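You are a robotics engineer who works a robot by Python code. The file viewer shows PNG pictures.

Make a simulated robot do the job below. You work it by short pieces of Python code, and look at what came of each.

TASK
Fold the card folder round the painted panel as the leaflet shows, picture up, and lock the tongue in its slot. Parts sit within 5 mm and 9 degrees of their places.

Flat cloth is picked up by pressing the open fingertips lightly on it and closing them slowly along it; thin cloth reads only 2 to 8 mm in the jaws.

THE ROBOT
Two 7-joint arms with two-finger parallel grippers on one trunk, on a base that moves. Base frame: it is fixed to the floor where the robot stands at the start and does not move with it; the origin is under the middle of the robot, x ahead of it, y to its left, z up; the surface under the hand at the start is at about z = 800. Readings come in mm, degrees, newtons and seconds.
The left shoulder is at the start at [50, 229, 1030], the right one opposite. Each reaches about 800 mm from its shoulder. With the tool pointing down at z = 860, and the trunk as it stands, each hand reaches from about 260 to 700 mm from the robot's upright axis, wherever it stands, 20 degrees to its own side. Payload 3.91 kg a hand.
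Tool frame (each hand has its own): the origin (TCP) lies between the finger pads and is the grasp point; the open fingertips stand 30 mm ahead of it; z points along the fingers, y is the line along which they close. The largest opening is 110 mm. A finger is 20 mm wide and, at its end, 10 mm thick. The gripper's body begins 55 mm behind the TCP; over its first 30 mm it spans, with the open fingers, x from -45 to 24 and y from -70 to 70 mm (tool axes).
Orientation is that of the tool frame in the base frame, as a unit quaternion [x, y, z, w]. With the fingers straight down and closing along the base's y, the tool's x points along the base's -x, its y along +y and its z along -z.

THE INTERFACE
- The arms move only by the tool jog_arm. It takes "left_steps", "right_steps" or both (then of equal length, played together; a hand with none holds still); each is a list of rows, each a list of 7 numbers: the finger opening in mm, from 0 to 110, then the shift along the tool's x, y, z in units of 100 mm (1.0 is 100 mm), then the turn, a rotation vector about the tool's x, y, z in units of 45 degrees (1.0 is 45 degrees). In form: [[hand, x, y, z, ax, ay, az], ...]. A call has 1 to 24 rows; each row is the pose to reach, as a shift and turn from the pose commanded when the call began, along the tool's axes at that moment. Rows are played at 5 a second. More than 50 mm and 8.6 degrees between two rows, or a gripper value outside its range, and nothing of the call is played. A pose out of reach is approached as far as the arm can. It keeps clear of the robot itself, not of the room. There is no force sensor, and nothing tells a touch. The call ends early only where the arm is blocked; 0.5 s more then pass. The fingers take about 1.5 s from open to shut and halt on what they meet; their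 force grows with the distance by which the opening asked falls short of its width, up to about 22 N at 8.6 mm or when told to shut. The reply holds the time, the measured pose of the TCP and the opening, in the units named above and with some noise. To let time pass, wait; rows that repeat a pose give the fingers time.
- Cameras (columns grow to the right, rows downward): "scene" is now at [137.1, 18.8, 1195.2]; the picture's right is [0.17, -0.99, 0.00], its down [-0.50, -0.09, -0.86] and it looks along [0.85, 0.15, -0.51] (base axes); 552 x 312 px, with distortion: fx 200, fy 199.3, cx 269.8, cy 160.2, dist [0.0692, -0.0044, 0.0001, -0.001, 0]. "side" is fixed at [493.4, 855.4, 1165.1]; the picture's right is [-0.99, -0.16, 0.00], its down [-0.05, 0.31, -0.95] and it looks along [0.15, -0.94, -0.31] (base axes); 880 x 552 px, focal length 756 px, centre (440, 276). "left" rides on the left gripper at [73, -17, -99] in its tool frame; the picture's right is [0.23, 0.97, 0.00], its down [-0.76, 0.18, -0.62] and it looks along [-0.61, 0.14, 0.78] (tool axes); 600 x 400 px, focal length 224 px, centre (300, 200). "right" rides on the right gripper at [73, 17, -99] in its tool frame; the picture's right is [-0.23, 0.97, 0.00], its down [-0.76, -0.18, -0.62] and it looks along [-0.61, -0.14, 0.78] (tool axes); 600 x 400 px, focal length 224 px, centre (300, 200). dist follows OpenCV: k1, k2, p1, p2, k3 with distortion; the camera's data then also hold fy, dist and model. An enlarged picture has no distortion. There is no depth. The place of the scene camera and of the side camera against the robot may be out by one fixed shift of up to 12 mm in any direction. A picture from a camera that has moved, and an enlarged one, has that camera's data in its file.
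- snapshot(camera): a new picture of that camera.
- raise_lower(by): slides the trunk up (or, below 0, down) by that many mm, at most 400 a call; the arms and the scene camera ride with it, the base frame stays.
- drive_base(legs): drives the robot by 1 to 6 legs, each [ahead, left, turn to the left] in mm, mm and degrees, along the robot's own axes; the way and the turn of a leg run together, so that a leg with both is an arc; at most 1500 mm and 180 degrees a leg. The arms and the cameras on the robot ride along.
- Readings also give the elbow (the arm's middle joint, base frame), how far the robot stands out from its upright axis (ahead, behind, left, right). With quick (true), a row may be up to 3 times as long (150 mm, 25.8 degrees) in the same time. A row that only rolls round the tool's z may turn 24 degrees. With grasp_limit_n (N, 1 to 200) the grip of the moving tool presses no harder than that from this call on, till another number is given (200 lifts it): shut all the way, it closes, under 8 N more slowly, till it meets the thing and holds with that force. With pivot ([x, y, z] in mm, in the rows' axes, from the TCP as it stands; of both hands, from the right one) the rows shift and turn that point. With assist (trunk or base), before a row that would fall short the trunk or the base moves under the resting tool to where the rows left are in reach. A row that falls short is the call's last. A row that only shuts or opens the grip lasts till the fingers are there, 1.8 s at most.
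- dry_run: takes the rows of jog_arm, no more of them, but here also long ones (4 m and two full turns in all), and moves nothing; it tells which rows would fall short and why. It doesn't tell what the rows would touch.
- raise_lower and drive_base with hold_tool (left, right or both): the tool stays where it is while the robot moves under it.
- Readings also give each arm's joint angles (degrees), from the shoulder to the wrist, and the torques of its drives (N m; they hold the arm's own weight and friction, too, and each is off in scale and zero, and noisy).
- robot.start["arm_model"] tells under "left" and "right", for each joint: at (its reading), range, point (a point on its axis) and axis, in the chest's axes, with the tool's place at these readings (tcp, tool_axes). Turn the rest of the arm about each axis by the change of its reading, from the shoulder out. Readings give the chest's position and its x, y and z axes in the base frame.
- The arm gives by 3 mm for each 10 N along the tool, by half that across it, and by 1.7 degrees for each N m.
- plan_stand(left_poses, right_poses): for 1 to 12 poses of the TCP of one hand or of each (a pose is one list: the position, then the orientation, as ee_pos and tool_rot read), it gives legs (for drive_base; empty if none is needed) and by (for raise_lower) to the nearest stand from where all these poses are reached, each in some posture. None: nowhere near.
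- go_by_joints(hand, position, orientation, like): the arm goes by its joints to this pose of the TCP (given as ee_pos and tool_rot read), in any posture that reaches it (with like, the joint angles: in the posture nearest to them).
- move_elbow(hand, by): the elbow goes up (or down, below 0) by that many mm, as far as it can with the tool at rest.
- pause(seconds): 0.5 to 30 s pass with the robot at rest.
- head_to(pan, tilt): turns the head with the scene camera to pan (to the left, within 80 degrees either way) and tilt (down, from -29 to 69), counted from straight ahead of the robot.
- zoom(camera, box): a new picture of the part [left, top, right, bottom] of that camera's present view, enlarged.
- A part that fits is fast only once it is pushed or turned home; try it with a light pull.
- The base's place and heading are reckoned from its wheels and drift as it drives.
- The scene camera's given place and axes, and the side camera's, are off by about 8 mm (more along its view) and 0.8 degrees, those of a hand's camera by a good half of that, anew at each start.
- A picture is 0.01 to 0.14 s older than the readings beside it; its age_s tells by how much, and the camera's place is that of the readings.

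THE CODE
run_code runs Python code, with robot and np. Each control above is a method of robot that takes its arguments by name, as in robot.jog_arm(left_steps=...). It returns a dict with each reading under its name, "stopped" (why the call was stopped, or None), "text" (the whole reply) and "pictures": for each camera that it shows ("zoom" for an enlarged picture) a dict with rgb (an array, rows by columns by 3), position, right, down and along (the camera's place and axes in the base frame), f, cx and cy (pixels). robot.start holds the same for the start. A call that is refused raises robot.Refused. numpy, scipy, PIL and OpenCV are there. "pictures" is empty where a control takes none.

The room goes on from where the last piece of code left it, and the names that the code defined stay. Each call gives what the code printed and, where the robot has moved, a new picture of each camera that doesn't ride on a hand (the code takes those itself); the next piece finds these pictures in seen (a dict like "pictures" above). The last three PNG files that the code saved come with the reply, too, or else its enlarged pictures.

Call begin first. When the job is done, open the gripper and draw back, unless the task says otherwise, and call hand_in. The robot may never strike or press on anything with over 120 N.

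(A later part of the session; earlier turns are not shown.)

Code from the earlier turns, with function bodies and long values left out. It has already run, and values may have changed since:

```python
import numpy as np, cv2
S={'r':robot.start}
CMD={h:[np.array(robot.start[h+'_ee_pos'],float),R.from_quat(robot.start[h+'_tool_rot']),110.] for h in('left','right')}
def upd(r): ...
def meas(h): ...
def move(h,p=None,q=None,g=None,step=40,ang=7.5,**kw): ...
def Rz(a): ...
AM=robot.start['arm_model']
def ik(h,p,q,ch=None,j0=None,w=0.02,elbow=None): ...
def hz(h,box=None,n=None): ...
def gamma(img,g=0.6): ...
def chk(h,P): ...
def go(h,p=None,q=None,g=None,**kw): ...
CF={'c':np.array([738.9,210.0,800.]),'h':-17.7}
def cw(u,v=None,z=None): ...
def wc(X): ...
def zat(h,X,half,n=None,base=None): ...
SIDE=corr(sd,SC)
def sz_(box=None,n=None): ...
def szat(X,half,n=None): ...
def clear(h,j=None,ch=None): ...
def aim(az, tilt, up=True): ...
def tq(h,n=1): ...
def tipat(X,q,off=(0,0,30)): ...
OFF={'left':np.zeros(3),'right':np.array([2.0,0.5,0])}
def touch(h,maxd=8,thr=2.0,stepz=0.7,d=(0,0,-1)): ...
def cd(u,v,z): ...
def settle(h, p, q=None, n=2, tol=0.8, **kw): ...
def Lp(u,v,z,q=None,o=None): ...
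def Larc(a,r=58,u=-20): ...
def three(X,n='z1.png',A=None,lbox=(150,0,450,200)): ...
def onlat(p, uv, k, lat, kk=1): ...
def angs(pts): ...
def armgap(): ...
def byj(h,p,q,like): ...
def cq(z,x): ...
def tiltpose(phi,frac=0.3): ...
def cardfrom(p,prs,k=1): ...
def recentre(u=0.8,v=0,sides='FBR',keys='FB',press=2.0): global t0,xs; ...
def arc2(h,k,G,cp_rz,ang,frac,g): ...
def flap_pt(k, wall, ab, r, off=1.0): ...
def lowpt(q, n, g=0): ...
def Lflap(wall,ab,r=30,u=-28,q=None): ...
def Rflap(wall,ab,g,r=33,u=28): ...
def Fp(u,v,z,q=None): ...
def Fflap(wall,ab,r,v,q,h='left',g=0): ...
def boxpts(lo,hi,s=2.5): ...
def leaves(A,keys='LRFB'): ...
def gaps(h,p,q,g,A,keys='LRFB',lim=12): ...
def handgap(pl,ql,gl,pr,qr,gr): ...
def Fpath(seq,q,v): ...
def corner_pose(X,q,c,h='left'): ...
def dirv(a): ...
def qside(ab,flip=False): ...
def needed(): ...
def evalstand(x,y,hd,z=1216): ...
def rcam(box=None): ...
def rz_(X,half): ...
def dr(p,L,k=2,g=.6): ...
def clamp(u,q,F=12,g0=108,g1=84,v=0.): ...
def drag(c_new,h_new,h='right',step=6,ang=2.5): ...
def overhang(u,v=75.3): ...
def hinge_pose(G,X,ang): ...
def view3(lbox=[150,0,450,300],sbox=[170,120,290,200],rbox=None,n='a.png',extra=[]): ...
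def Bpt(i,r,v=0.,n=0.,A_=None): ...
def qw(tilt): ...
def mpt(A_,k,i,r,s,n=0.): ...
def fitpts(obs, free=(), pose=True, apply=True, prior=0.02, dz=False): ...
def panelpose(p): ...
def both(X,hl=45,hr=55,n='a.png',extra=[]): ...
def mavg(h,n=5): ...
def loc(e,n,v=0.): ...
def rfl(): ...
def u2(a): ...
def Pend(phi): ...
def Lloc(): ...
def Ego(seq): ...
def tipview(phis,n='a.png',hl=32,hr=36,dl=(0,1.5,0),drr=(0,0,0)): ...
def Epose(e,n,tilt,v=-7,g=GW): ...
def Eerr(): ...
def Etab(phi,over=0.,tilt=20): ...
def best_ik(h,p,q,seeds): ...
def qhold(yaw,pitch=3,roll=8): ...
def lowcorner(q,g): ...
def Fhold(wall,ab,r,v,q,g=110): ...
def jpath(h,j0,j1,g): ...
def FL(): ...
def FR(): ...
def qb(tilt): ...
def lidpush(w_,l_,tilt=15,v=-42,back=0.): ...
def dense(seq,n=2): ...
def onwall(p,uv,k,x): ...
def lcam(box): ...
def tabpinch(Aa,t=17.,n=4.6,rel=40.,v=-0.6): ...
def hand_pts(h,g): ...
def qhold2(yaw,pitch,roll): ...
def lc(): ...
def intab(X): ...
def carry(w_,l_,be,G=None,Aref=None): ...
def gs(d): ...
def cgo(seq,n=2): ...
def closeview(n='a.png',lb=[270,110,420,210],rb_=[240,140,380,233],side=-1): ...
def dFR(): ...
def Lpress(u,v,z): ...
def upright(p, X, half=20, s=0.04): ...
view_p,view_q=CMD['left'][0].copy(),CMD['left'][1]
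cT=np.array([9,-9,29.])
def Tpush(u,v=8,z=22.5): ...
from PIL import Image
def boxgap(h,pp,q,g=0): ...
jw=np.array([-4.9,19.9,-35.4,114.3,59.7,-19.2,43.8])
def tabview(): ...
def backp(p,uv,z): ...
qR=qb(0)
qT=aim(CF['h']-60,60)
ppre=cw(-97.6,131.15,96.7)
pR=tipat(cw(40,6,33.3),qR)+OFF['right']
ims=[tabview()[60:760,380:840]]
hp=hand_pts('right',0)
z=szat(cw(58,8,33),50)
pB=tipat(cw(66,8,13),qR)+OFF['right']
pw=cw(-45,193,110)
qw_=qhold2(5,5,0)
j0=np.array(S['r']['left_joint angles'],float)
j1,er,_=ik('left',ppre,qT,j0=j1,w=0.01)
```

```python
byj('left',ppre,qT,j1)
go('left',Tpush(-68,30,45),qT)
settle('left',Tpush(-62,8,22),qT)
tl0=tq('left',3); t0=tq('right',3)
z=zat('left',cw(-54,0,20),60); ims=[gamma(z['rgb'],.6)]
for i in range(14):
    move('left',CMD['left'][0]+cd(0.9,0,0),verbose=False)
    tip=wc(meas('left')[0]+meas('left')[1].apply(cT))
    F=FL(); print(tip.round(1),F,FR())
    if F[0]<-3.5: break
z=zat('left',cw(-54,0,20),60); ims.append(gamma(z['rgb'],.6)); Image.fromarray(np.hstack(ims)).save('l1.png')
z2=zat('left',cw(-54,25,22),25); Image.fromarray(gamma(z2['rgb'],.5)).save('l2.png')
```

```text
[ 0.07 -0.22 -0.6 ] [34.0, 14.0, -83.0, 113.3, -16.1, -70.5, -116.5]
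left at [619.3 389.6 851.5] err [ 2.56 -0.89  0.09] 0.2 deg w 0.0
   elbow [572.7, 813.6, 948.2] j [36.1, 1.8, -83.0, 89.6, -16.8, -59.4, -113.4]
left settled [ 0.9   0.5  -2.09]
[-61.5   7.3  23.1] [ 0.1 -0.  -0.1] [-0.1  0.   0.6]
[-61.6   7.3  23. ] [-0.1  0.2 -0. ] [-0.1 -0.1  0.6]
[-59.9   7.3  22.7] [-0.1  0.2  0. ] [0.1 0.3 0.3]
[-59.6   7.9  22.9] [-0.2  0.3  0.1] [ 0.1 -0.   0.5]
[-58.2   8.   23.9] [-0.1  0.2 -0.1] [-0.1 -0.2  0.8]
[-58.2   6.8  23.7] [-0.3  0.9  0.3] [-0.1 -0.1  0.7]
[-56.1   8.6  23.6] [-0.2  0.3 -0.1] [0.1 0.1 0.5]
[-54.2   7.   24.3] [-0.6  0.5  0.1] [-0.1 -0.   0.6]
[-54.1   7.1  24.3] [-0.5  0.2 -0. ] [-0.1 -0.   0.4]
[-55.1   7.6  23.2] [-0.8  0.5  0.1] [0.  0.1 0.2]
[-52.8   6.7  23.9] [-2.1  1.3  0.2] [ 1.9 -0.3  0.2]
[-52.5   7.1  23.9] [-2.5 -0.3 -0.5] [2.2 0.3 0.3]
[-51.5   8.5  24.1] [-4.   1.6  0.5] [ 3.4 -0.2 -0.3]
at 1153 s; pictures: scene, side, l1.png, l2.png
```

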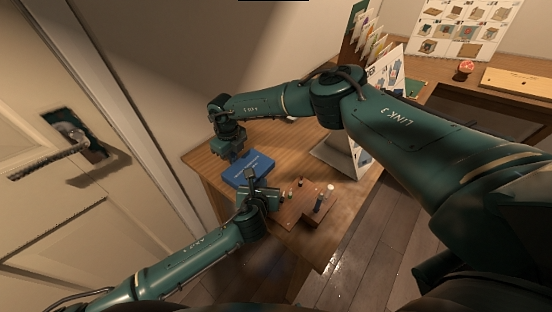

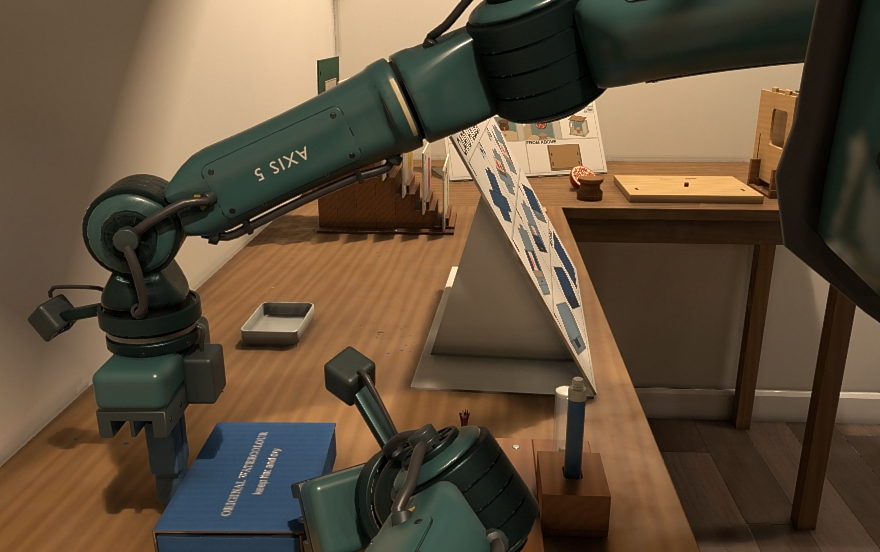

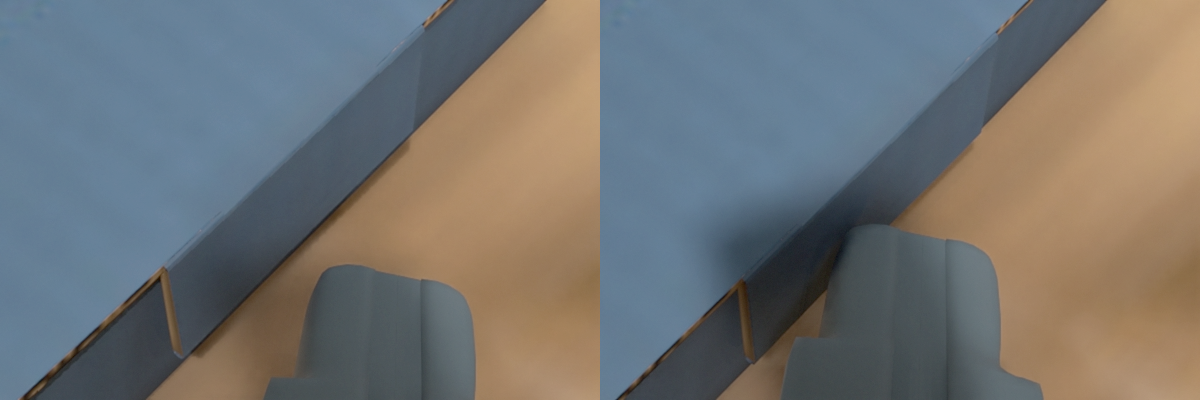

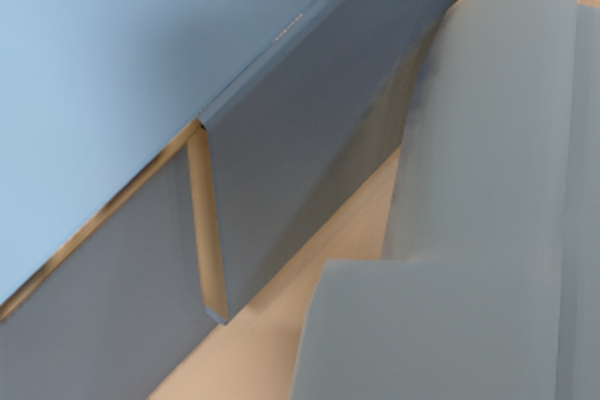

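```python
ims=[gamma(z2['rgb'],.5)]
for i in range(5):
    move('left',CMD['left'][0]+cd(0.8,0,-0.3),verbose=False)
    tip=wc(meas('left')[0]+meas('left')[1].apply(cT))
    F=FL(); print(tip.round(1),F,FR())
    if F[0]<-6.5: break
z2=zat('left',cw(-53,25,22),25); ims.append(gamma(z2['rgb'],.5)); Image.fromarray(np.hstack(ims)).save('l2.png')
z=zat('left',cw(-54,0,20),60); Image.fromarray(gamma(z['rgb'],.6)).save('l1.png')
```

```text
[-51.4   8.2  24.1] [-3.8  0.9  0.1] [ 3.3 -0.3 -0. ]
[-50.9   8.1  23.5] [-5.   1.   0.1] [ 4.2 -0.1  0.2]
[-51.    8.2  23. ] [-4.8 -0.2  0.2] [ 4.5 -0.2  0.3]
[-48.6   7.1  23.4] [-5.7  0.9  0.9] [ 4.6 -0.1  0.2]
[-48.2   7.   23.6] [-6.6  1.3  1.5] [5.  0.1 0.2]
at 1165 s; pictures: scene, side, l2.png, l1.png
```

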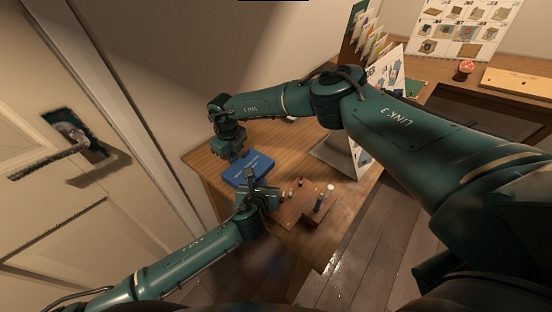

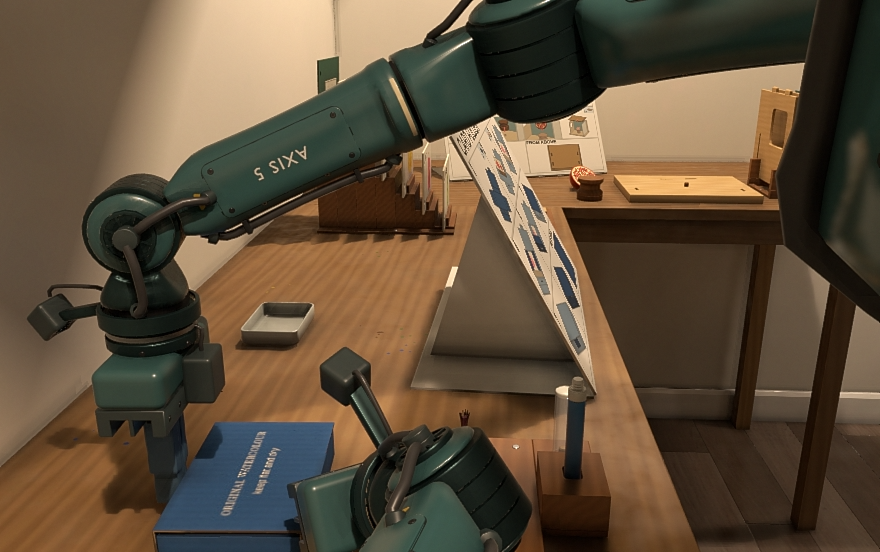

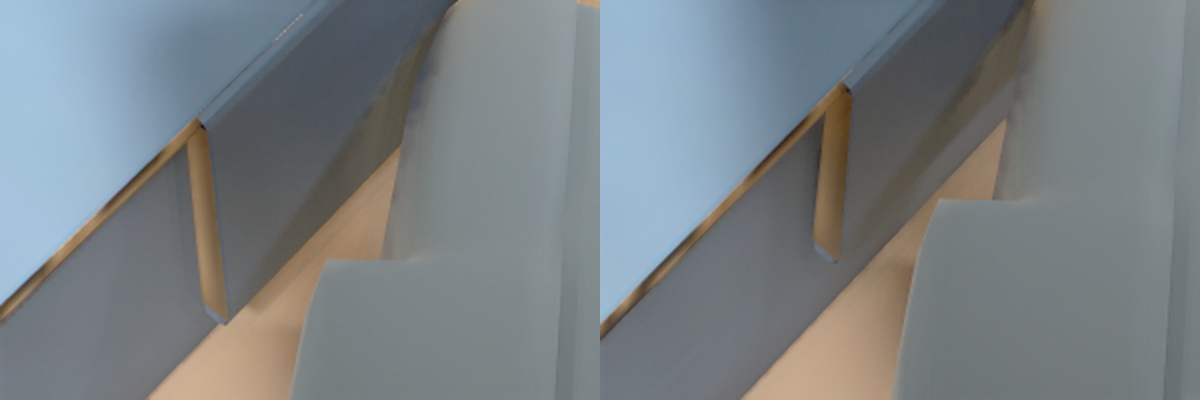

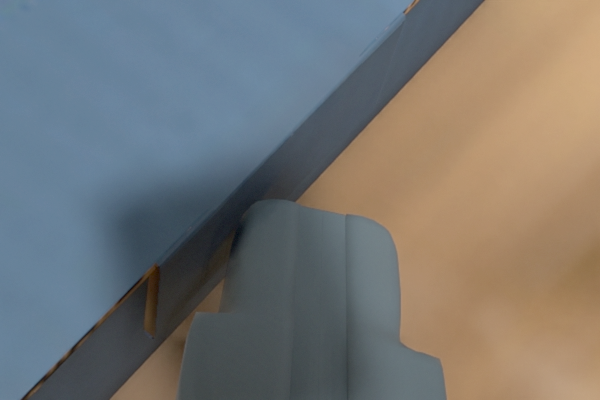

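```python
ims=[]
for d in (1.5,1.5,1.5,1.5,2,4):
    move('left',CMD['left'][0]+cd(-d,0,0),verbose=False)
print(FL(),FR())
z2=zat('left',cw(-51,25,22),25); ims.append(gamma(z2['rgb'],.5))
z=zat('left',cw(-52,0,20),60); ims.append(gamma(z['rgb'],.6)); Image.fromarray(np.hstack(ims)).save('l2.png')
go('left',Tpush(-68,30,45),qT)
go('left',ppre,qT)
byj('left',pw,qw_,jw)
view_q=qhold2(-4,0,0); view_p=cw(-60,236,36)-view_q.apply([73,-17,-99])
go('left',view_p+cd(0,30,30),view_q)
go('left',view_p+cd(0,8,0),view_q)
Image.fromarray(tabview()).save('l1.png')
```

```text
[-0.1  0.  -0.1] [-0.1  0.   0.7]
left at [616.9 390.9 848.5] err [ 0.16  0.41 -2.91] 0.1 deg w 0.0
   elbow [572.7, 811.4, 950.0] j [36.1, 2.0, -83.3, 89.8, -16.8, -59.5, -113.2]
left at [596.3 466.7 895.6] err [-1.03 -1.72 -0.8 ] 0.1 deg w 0.0
   elbow [584.2, 878.3, 950.5] j [34.7, 14.1, -83.5, 113.2, -15.7, -70.3, -116.2]
[0.57 0.07 0.5 ] [-1.0, 23.0, -37.6, 112.9, 65.8, -18.0, 42.1]
left at [695.2 516.5 849.3] err [0.46 1.3  0.6 ] 0.3 deg w 0.0
   elbow [480.1, 922.6, 899.3] j [8.0, 13.5, -31.2, 83.7, 114.3, -36.8, -10.4]
left at [699.5 494.3 820.5] err [1.32 0.83 1.8 ] 0.3 deg w 0.0
   elbow [478.5, 890.6, 897.8] j [10.0, 7.6, -29.6, 73.4, 115.8, -40.2, -18.0]
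at 1178 s; pictures: scene, side, l2.png, l1.png
```

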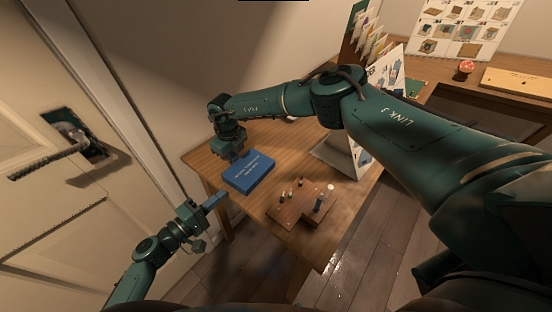

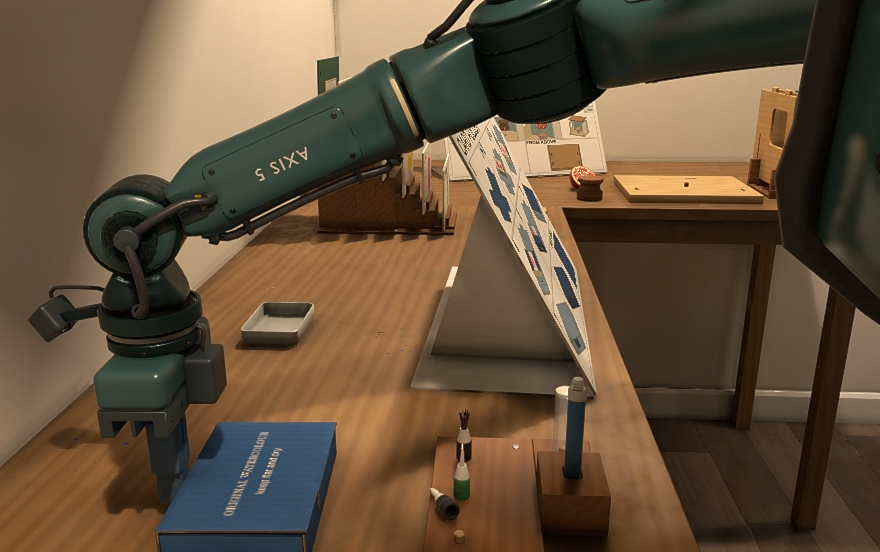

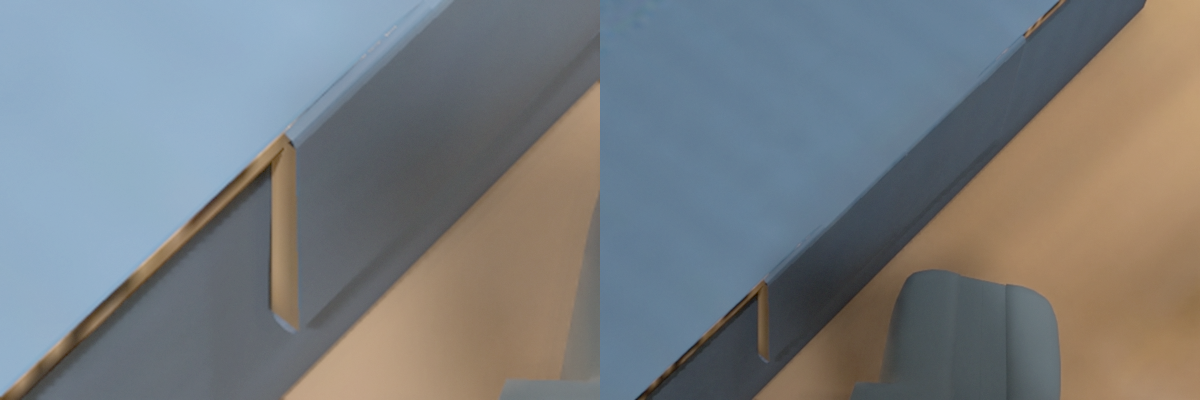

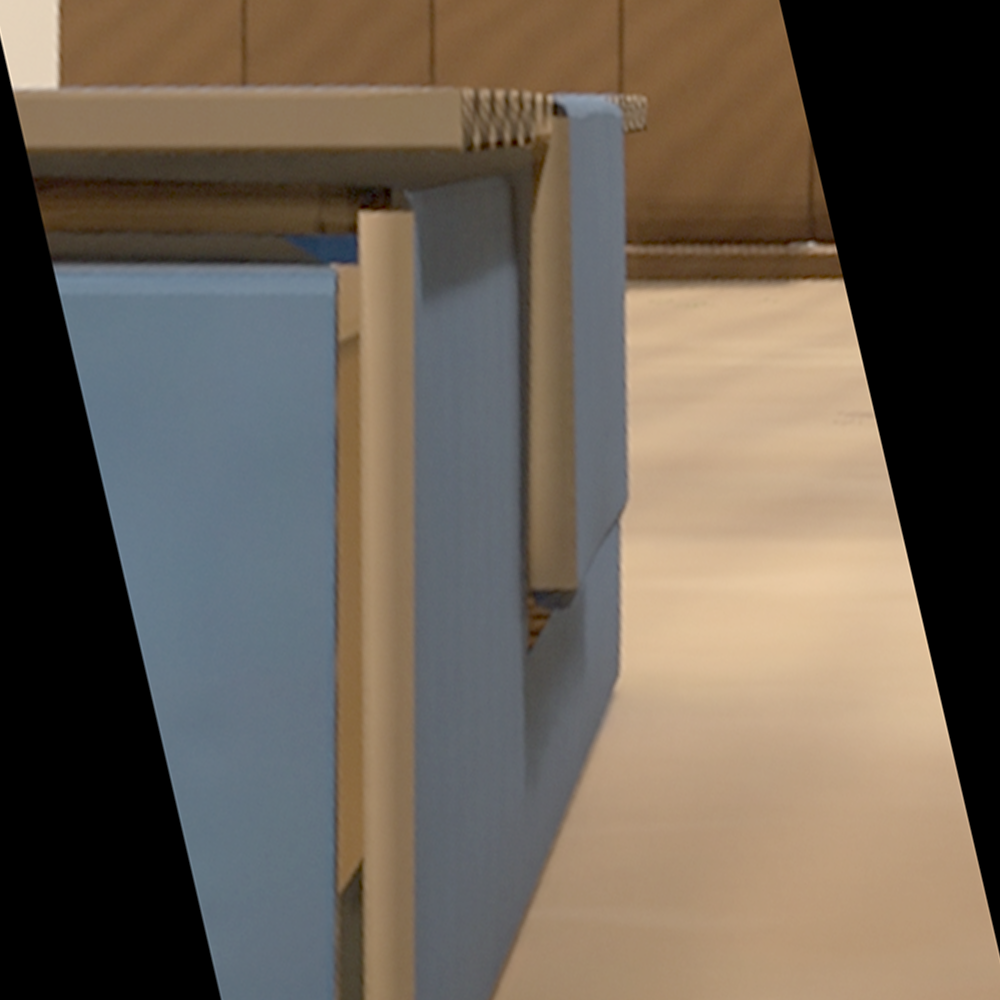

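```python
move('right',CMD['right'][0]+cd(5,0,0),verbose=False)
go('right',CMD['right'][0]+cd(0,0,50))
go('right',cw(-10,0,170),qR)
U0=tabview(); Image.fromarray(U0[0:760,200:760]).save('l2.png')
go('left',view_p+cd(0,40,40),view_q)
go('left',cw(-110,260,130),qhold2(5,5,0))
z=zat('right',cw(0,0,33),130); Image.fromarray(gamma(z['rgb'],.6)).save('l1.png'); zR={k:(np.array(v) if isinstance(v,(list,tuple)) else v) for k,v in z.items()}
print(AM['right']['range'])
```

```text
right at [780.9 372.4 892.6] err [-2.26 -1.3   0.95] 0.2 deg w 0.0
   elbow [507.8, 291.7, 1173.3] j [87.1, 15.0, -110.0, 56.5, -80.6, 71.2, 11.1]
right at [702.4 352.  971.4] err [-1.94 -0.56  1.7 ] 0.1 deg w 0.0
   elbow [442.6, 221.2, 1232.9] j [98.9, 33.1, -109.8, 86.6, -81.5, 75.5, 21.8]
left at [695.1 525.1 857.9] err [ 1.92  0.02 -0.8 ] 0.1 deg w 0.0
   elbow [482.3, 938.1, 902.4] j [7.5, 16.0, -31.8, 87.1, 114.2, -35.5, -8.0]
left at [564.7 593.4 926.9] err [-0.26 -0.35 -2.8 ] 0.2 deg w 0.0
   elbow [380.1, 1041.3, 930.4] j [-19.3, 28.6, -33.6, 128.7, 60.1, -16.9, 41.4]
[[-66.0, 170.0], [-23.0, 147.0], [-147.0, 147.0], [2.0, 144.0], [-164.0, 164.0], [-115.0, 115.0], [-172.0, 172.0]]
at 1183 s; pictures: scene, side, l2.png, l1.png
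```

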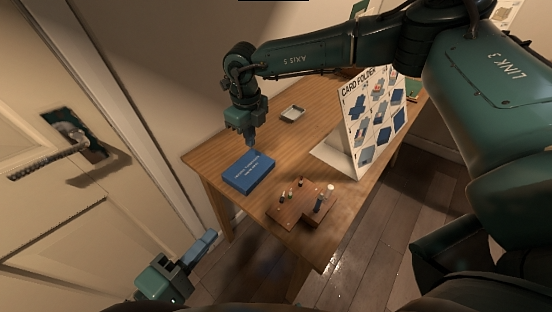

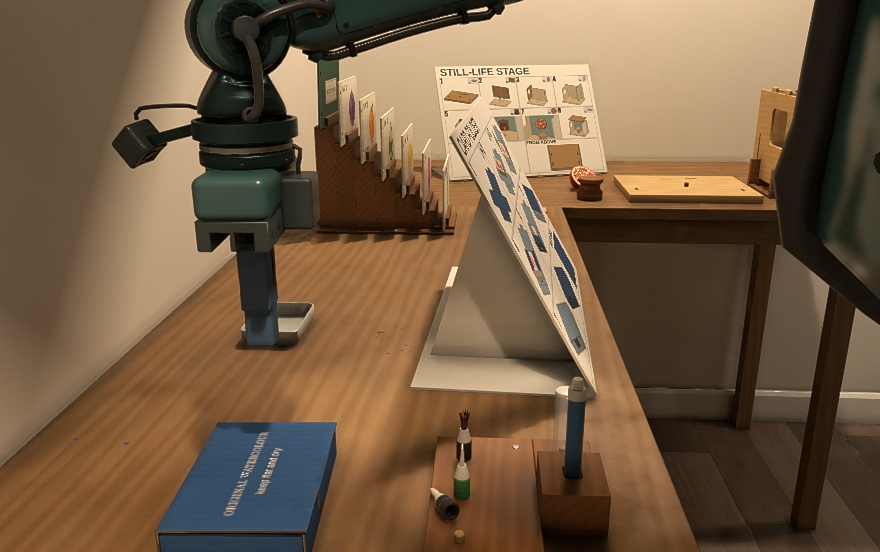

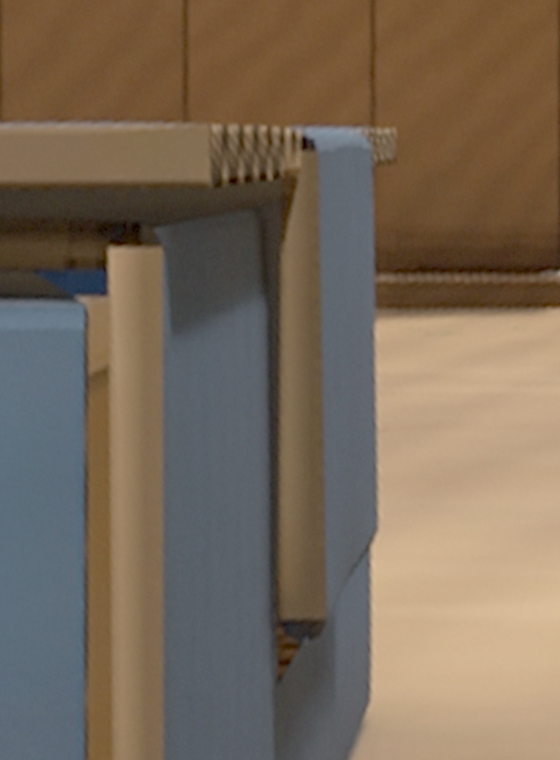

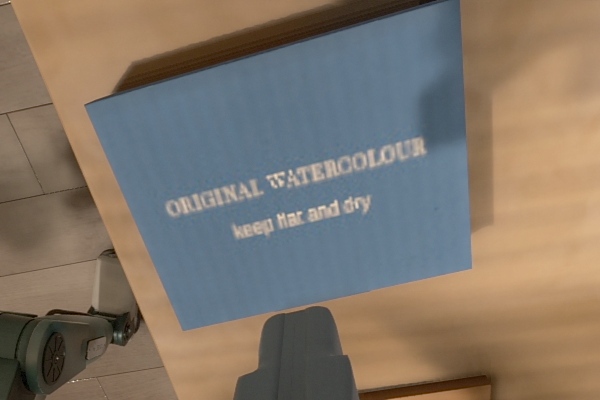

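```python
cs=[backp(zR,uv,CF['c'][2]+z_) for uv,z_ in [((84.5,104),33),((470.5,268),34.3),((184,330),34.3)]]
for c in cs: print(wc(c).round(1))
def pushpose(c,h,gap=0,zt=8):
    Rm=Rz(h); M=np.column_stack([Rm.apply([0,1,0]),Rm.apply([1,0,0]),[0,0,-1]])
    q=type(qR).from_matrix(M)
    return np.array(c)+Rm.apply([0,86+gap,zt+30])+OFF['right'],q
path=[]; c=CF['c'].copy(); h=CF['h']
for i in range(16):
    path.append((c.copy(),h))
    dh=0 if i<6 else -2.2
    c=c+Rz(h+dh/2).apply([0,-10,0]); h+=dh
j=np.array(S['r']['right_joint angles'],float); j[6]-=90
for c,h in path[::3]:
    p,q=pushpose(c,h); j,er,_=ik('right',p,q,j0=j,w=0.01); print(c.round(),round(h,1),p.round(),round(er,1),j.round(),clear('right',j))
print(backp({k:(np.array(v) if isinstance(v,(list,tuple)) else v) for k,v in SIDE.items()},(412,388),800),backp({k:(np.array(v) if isinstance(v,(list,tuple)) else v) for k,v in SIDE.items()},(275,345),800))
```

```text
[56.3 76.3 33. ]
[-48.8 -73.6  34.3]
[-49.1  75.5  34.3]
[714. 354. 800.] 9.0 [702. 440. 838.] 0.0 [  85.   20. -114.   82.  -91.   63.  -56.] {'upper': 139, 'fore': 149, 'wrist': 278, 'body': 271, 'cam': 385, 'camz': 913, 'elbow': array([ 491.,  272., 1162.])}
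[719. 324. 800.] 9.0 [706. 410. 838.] 0.0 [  85.   22. -114.   80.  -90.   63.  -61.] {'upper': 136, 'fore': 139, 'wrist': 252, 'body': 244, 'cam': 359, 'camz': 913, 'elbow': array([ 483.,  261., 1162.])}
[724. 295. 800.] 9.0 [711. 380. 838.] 0.0 [  85.   25. -114.   77.  -89.   63.  -66.] {'upper': 136, 'fore': 129, 'wrist': 227, 'body': 217, 'cam': 334, 'camz': 913, 'elbow': array([ 475.,  252., 1163.])}
[727. 265. 800.] 2.4 [724. 351. 838.] 0.0 [  84.   25. -114.   71.  -86.   63.  -66.] {'upper': 135, 'fore': 118, 'wrist': 207, 'body': 198, 'cam': 317, 'camz': 913, 'elbow': array([ 474.,  251., 1161.])}
[726. 235. 800.] -4.2 [733. 321. 838.] 0.0 [  84.   25. -114.   65.  -84.   64.  -66.] {'upper': 135, 'fore': 105, 'wrist': 187, 'body': 178, 'cam': 297, 'camz': 913, 'elbow': array([ 473.,  250., 1159.])}
[722. 205. 800.] -10.8 [739. 290. 838.] 0.0 [  83.   26. -114.   60.  -81.   64.  -66.] {'upper': 134, 'fore': 91, 'wrist': 167, 'body': 159, 'cam': 276, 'camz': 913, 'elbow': array([ 471.,  249., 1157.])}
[633.35 133.34 800.  ] [819.35  47.36 800.  ]
at 1183 s; pictures: none, as the robot has not moved
```

```python
CF['c']=CF['c']+cd(3.4,0.6,0); CF['h']+=0.2
p,q=pushpose(CF['c'],CF['h'],gap=7)
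go('right',cw(0,60,150),q,64)
go('right',p+cd(0,0,45),q,64)
settle('right',p+cd(0,0,30),q)
pp=hz('right'); Image.fromarray(gamma(pp['rgb'],.6)).save('l0.png')
```

```text
right at [707.3 414.9 950.7] err [-0.61  0.42  1.  ] 0.2 deg w 64.0
   elbow [469.3, 242.6, 1214.4] j [93.9, 26.5, -106.5, 87.5, -85.9, 75.4, -59.6]
right at [701.9 445.4 883.4] err [-1.74 -2.15  0.7 ] 0.2 deg w 64.0
   elbow [488.1, 262.2, 1178.7] j [87.0, 21.7, -109.3, 85.7, -91.5, 69.5, -54.6]
right settled [ 0.04 -0.35  0.9 ]
at 1189 s; pictures: scene, side, l0.png
```

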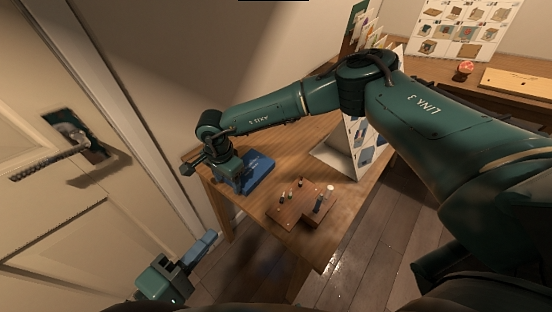

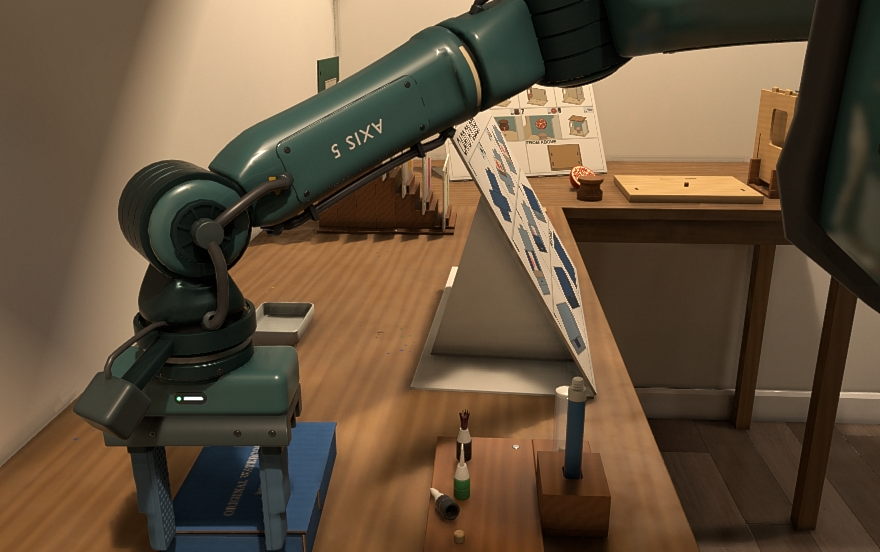

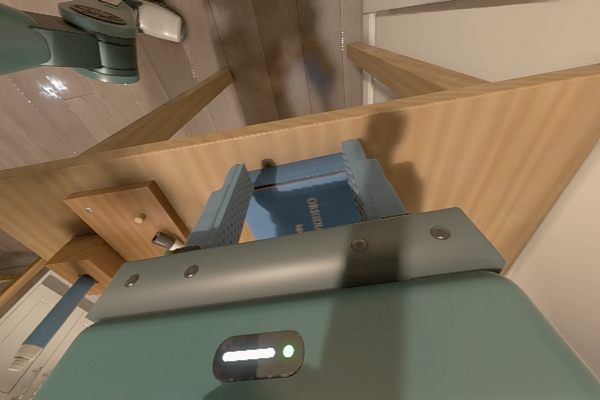

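```python
settle('right',p,q)
t0=tq('right',3)
p0,q0=pushpose(CF['c'],CF['h'],gap=0)
move('right',p0+cd(0,-8,0),q0,step=2,verbose=False); print(FR())
c1=CF['c']+cd(0,-50,0); p1,q1=pushpose(c1,CF['h'])
move('right',p1,q1,step=4); print(FR())
pp=hz('right'); Image.fromarray(gamma(pp['rgb'],.6)).save('l0.png')
z=zat('right',c1+cd(0,75,20),110); Image.fromarray(gamma(z['rgb'],.6)).save('l1.png')
```

```text
right settled [ 0.34 -0.55  1.1 ]
[-0.4  0.4  0.2]
right at [713.4 391.6 837. ] err [ 0.66  0.32 -0.7 ] 0.2 deg w 64.0
[-0.1  0.7 -0.4]
at 1198 s; pictures: scene, side, l0.png, l1.png
```

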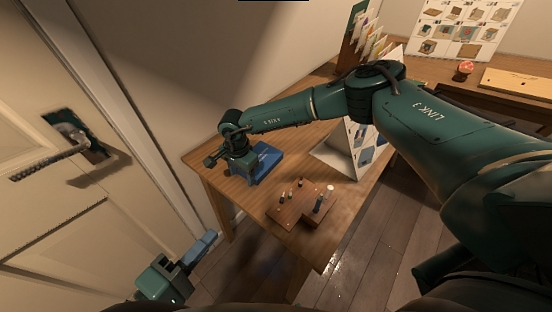

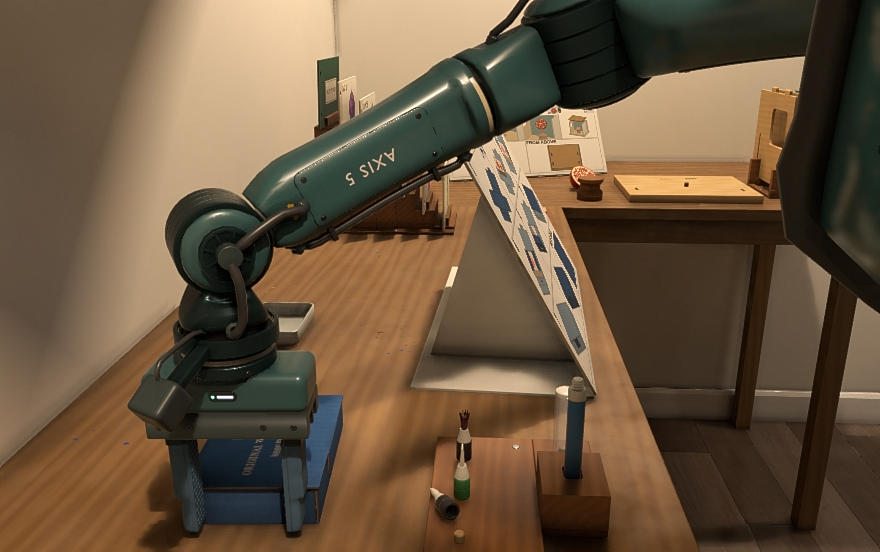

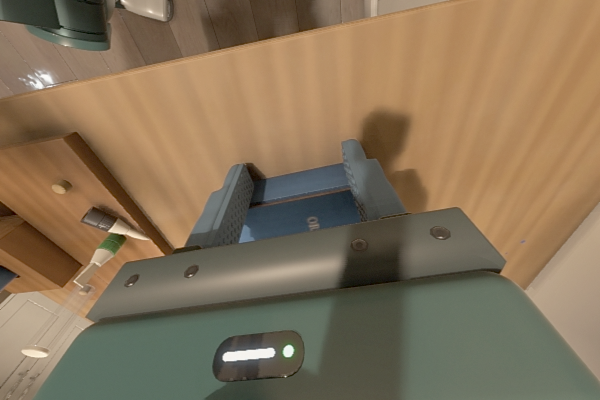

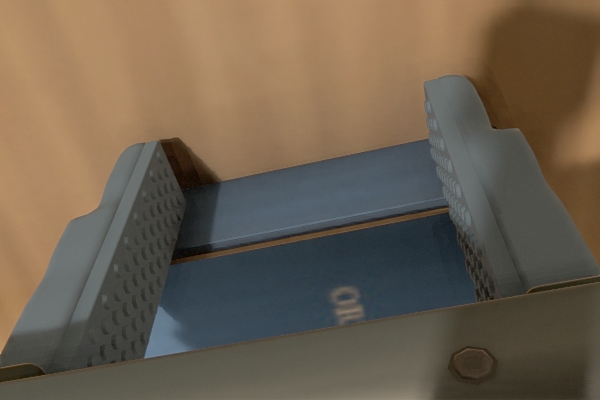

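```python
c=c1.copy(); h=CF['h']
segs=[(20,0),(25,-4.5),(25,-4.5),(25,-4.5)]
for L_,dh in segs:
    c=c+Rz(h+dh/2).apply([0,-L_,0]); h+=dh
    p1,q1=pushpose(c,h)
    tx=chk('right',[(p1,q1,64)]); assert 'every row' in tx, tx
    move('right',p1,q1,step=4,ang=1.0,verbose=False); print(c.round(),round(h,1),FR(),clear('right'))
CF['c']=c; CF['h']=h
move('right',CMD['right'][0]+cd(0,10,0),step=4,verbose=False)
go('right',CMD['right'][0]+cd(0,15,90))
pp=hz('right'); Image.fromarray(gamma(pp['rgb'],.6)).save('l0.png')
```

```text
[729. 286. 800.] 9.2 [-0.2  0.3 -0.3] {'upper': 132, 'fore': 122, 'wrist': 221, 'body': 209, 'cam': 327, 'camz': 913, 'elbow': array([ 470.,  249., 1152.])}
[732. 261. 800.] 4.7 [ 0.   0.7 -0.9] {'upper': 131, 'fore': 113, 'wrist': 204, 'body': 192, 'cam': 313, 'camz': 912, 'elbow': array([ 469.,  248., 1150.])}
[733. 236. 800.] 0.2 [ 0.   1.3 -0.8] {'upper': 131, 'fore': 103, 'wrist': 188, 'body': 176, 'cam': 296, 'camz': 912, 'elbow': array([ 468.,  247., 1147.])}
[732. 211. 800.] -4.3 [ 0.4  1.5 -1.5] {'upper': 130, 'fore': 91, 'wrist': 171, 'body': 159, 'cam': 278, 'camz': 912, 'elbow': array([ 466.,  247., 1143.])}
right at [739.4 321.8 928.5] err [-1.79 -0.75  0.8 ] 0.3 deg w 64.0
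   elbow [462.0, 236.7, 1197.2] j [90.7, 28.7, -107.0, 70.9, -83.5, 74.4, -64.7]
at 1210 s; pictures: scene, side, l0.png
```

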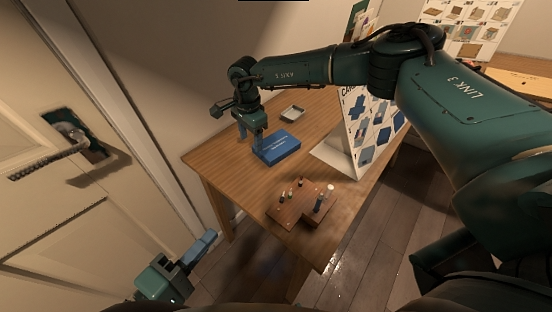

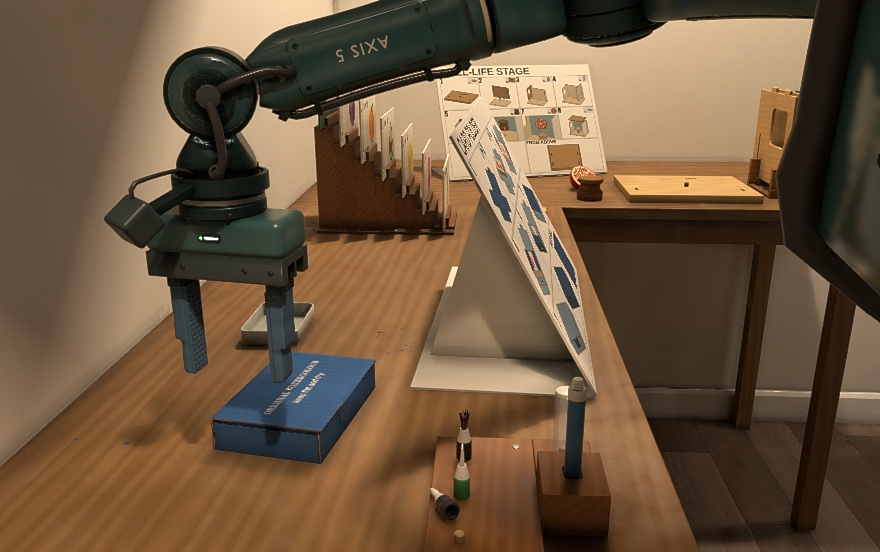

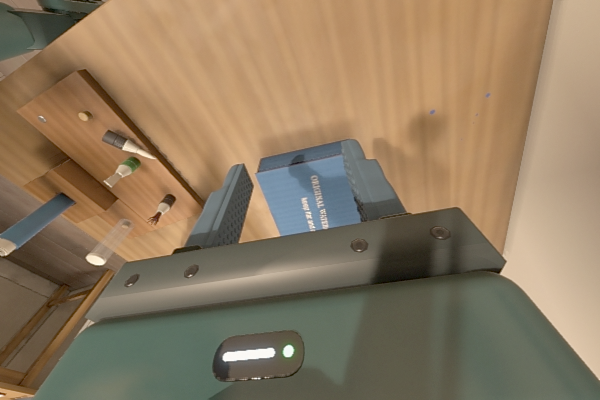

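```python
go('right',CMD['right'][0]+np.array([-40,120,110]),None,90)
go('left',None,None,90)
upd(robot.pause(seconds=20))
s0=robot.start['pictures']['side']['rgb']; s1=robot.snapshot(camera='side')['pictures']['side']['rgb']
Image.fromarray(np.hstack([s0,s1])).save('l0.png')
z=szat(cw(0,30,17),100); Image.fromarray(gamma(z['rgb'],.55)).save('l1.png')
z=szat(cw(-54,0,17),40); Image.fromarray(gamma(z['rgb'],.5)).save('l2.png')
```

```text
right at [ 700.1  440.9 1037.5] err [-1.09 -1.65 -0.2 ] 0.3 deg w 89.8
   elbow [470.1, 253.0, 1259.4] j [103.5, 25.1, -103.0, 90.5, -77.6, 82.6, -42.6]
left at [564.8 593.7 927.1] err [-0.16 -0.05 -2.6 ] 0.1 deg w 90.1
   elbow [380.2, 1042.4, 932.1] j [-19.3, 28.5, -33.4, 128.9, 60.0, -17.2, 41.6]
at 1233 s; pictures: scene, side, l0.png, l1.png, l2.png
```

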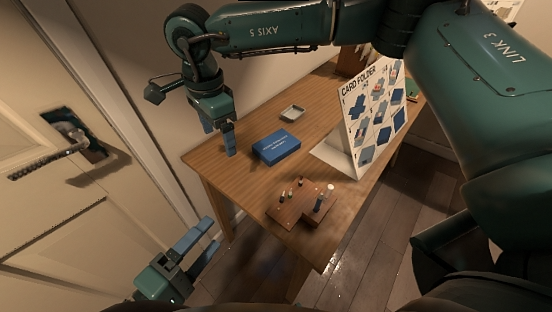

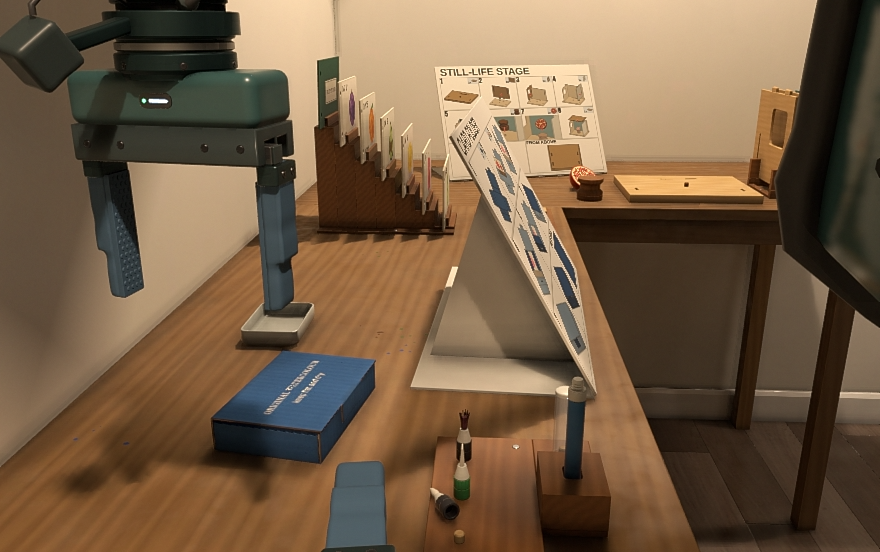

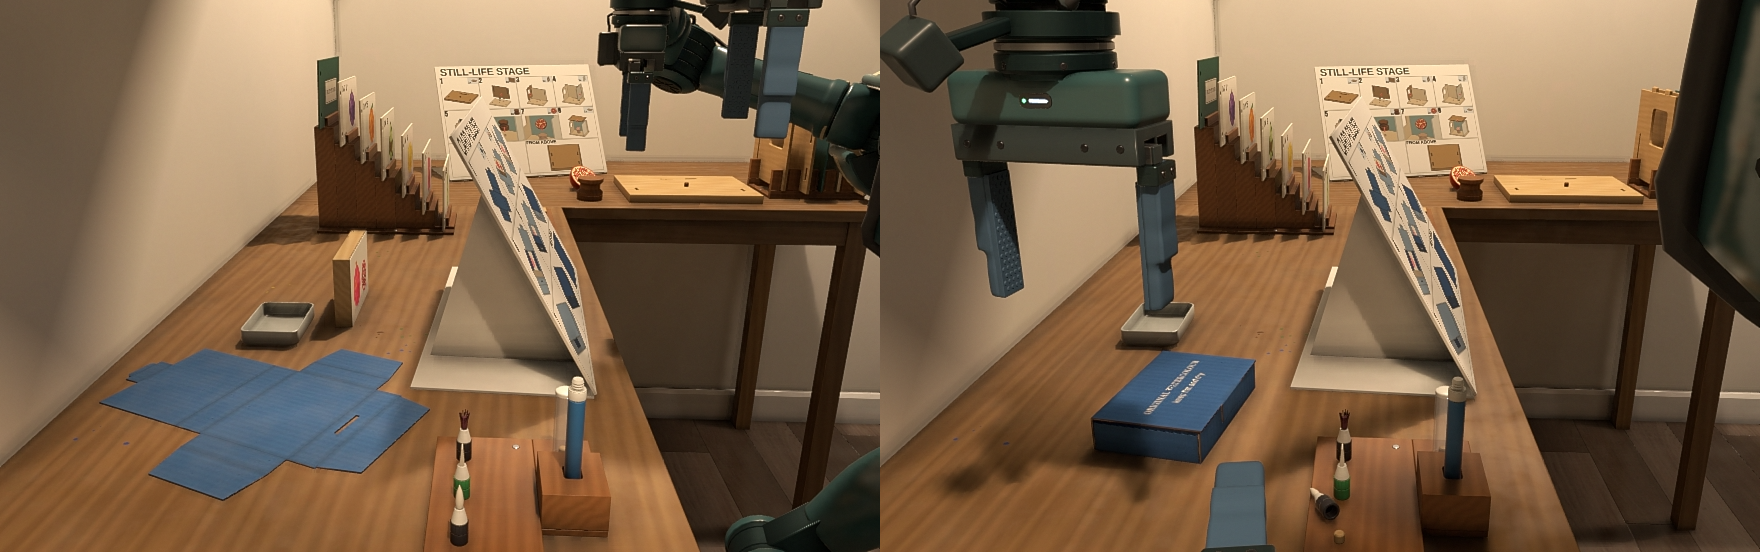

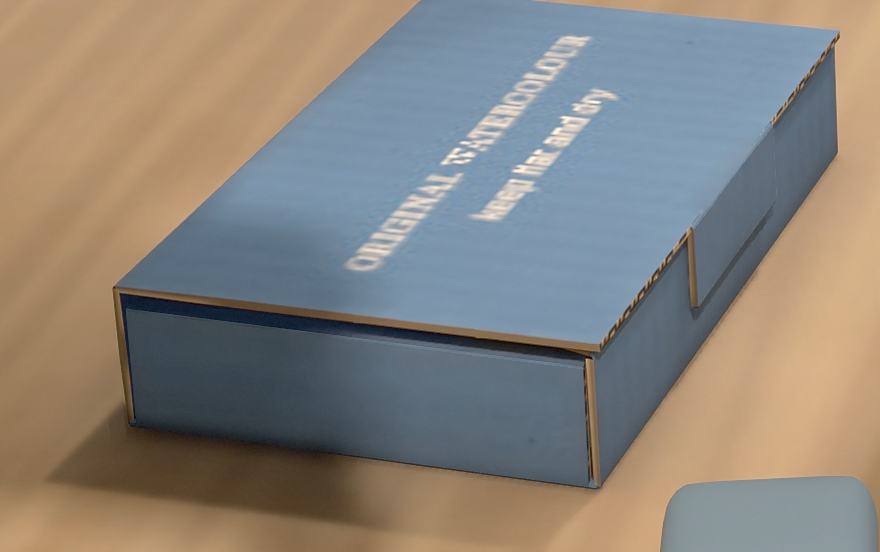

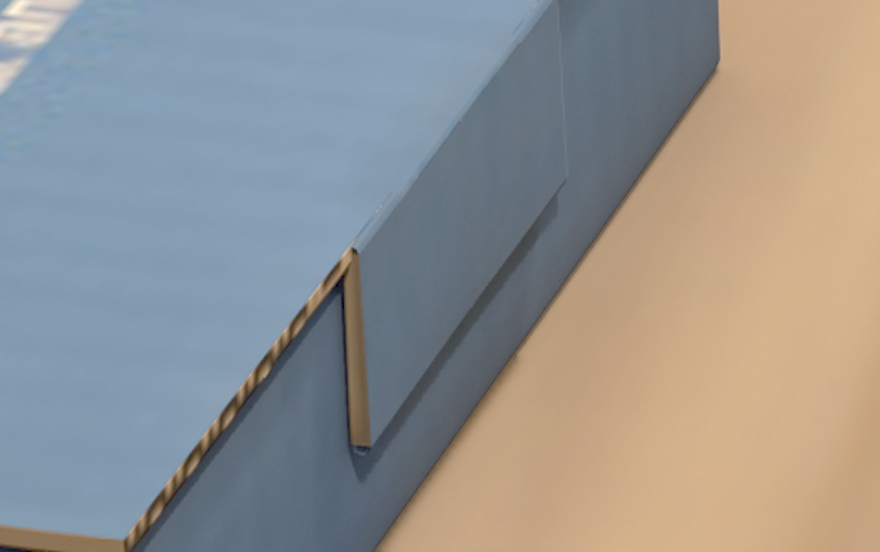

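```python
z=sz_([400,440,560,540]); a=gamma(z['rgb'],.7)
z=sz_([400,470,530,552]); b=gamma(z['rgb'],.7)
Image.fromarray(a).save('l1.png'); Image.fromarray(b).save('l2.png')
c0=cv2.resize(s0[400:552,400:620],None,fx=4,fy=4,interpolation=cv2.INTER_CUBIC); c1_=cv2.resize(s1[400:552,400:620],None,fx=4,fy=4,interpolation=cv2.INTER_CUBIC)
Image.fromarray(gamma(np.hstack([c0,c1_]),.7)).save('l0.png')
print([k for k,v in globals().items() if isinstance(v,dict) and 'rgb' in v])
print(robot.start['pictures'].keys())
```

```text
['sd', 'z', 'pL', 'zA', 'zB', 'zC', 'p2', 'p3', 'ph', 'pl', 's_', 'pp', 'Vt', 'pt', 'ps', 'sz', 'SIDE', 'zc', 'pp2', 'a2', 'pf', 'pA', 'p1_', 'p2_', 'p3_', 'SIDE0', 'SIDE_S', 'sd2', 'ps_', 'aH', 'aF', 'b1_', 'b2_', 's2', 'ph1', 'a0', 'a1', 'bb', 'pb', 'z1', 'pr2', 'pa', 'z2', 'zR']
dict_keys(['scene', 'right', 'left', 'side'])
at 1233 s; pictures: l1.png, l2.png, l0.png
```

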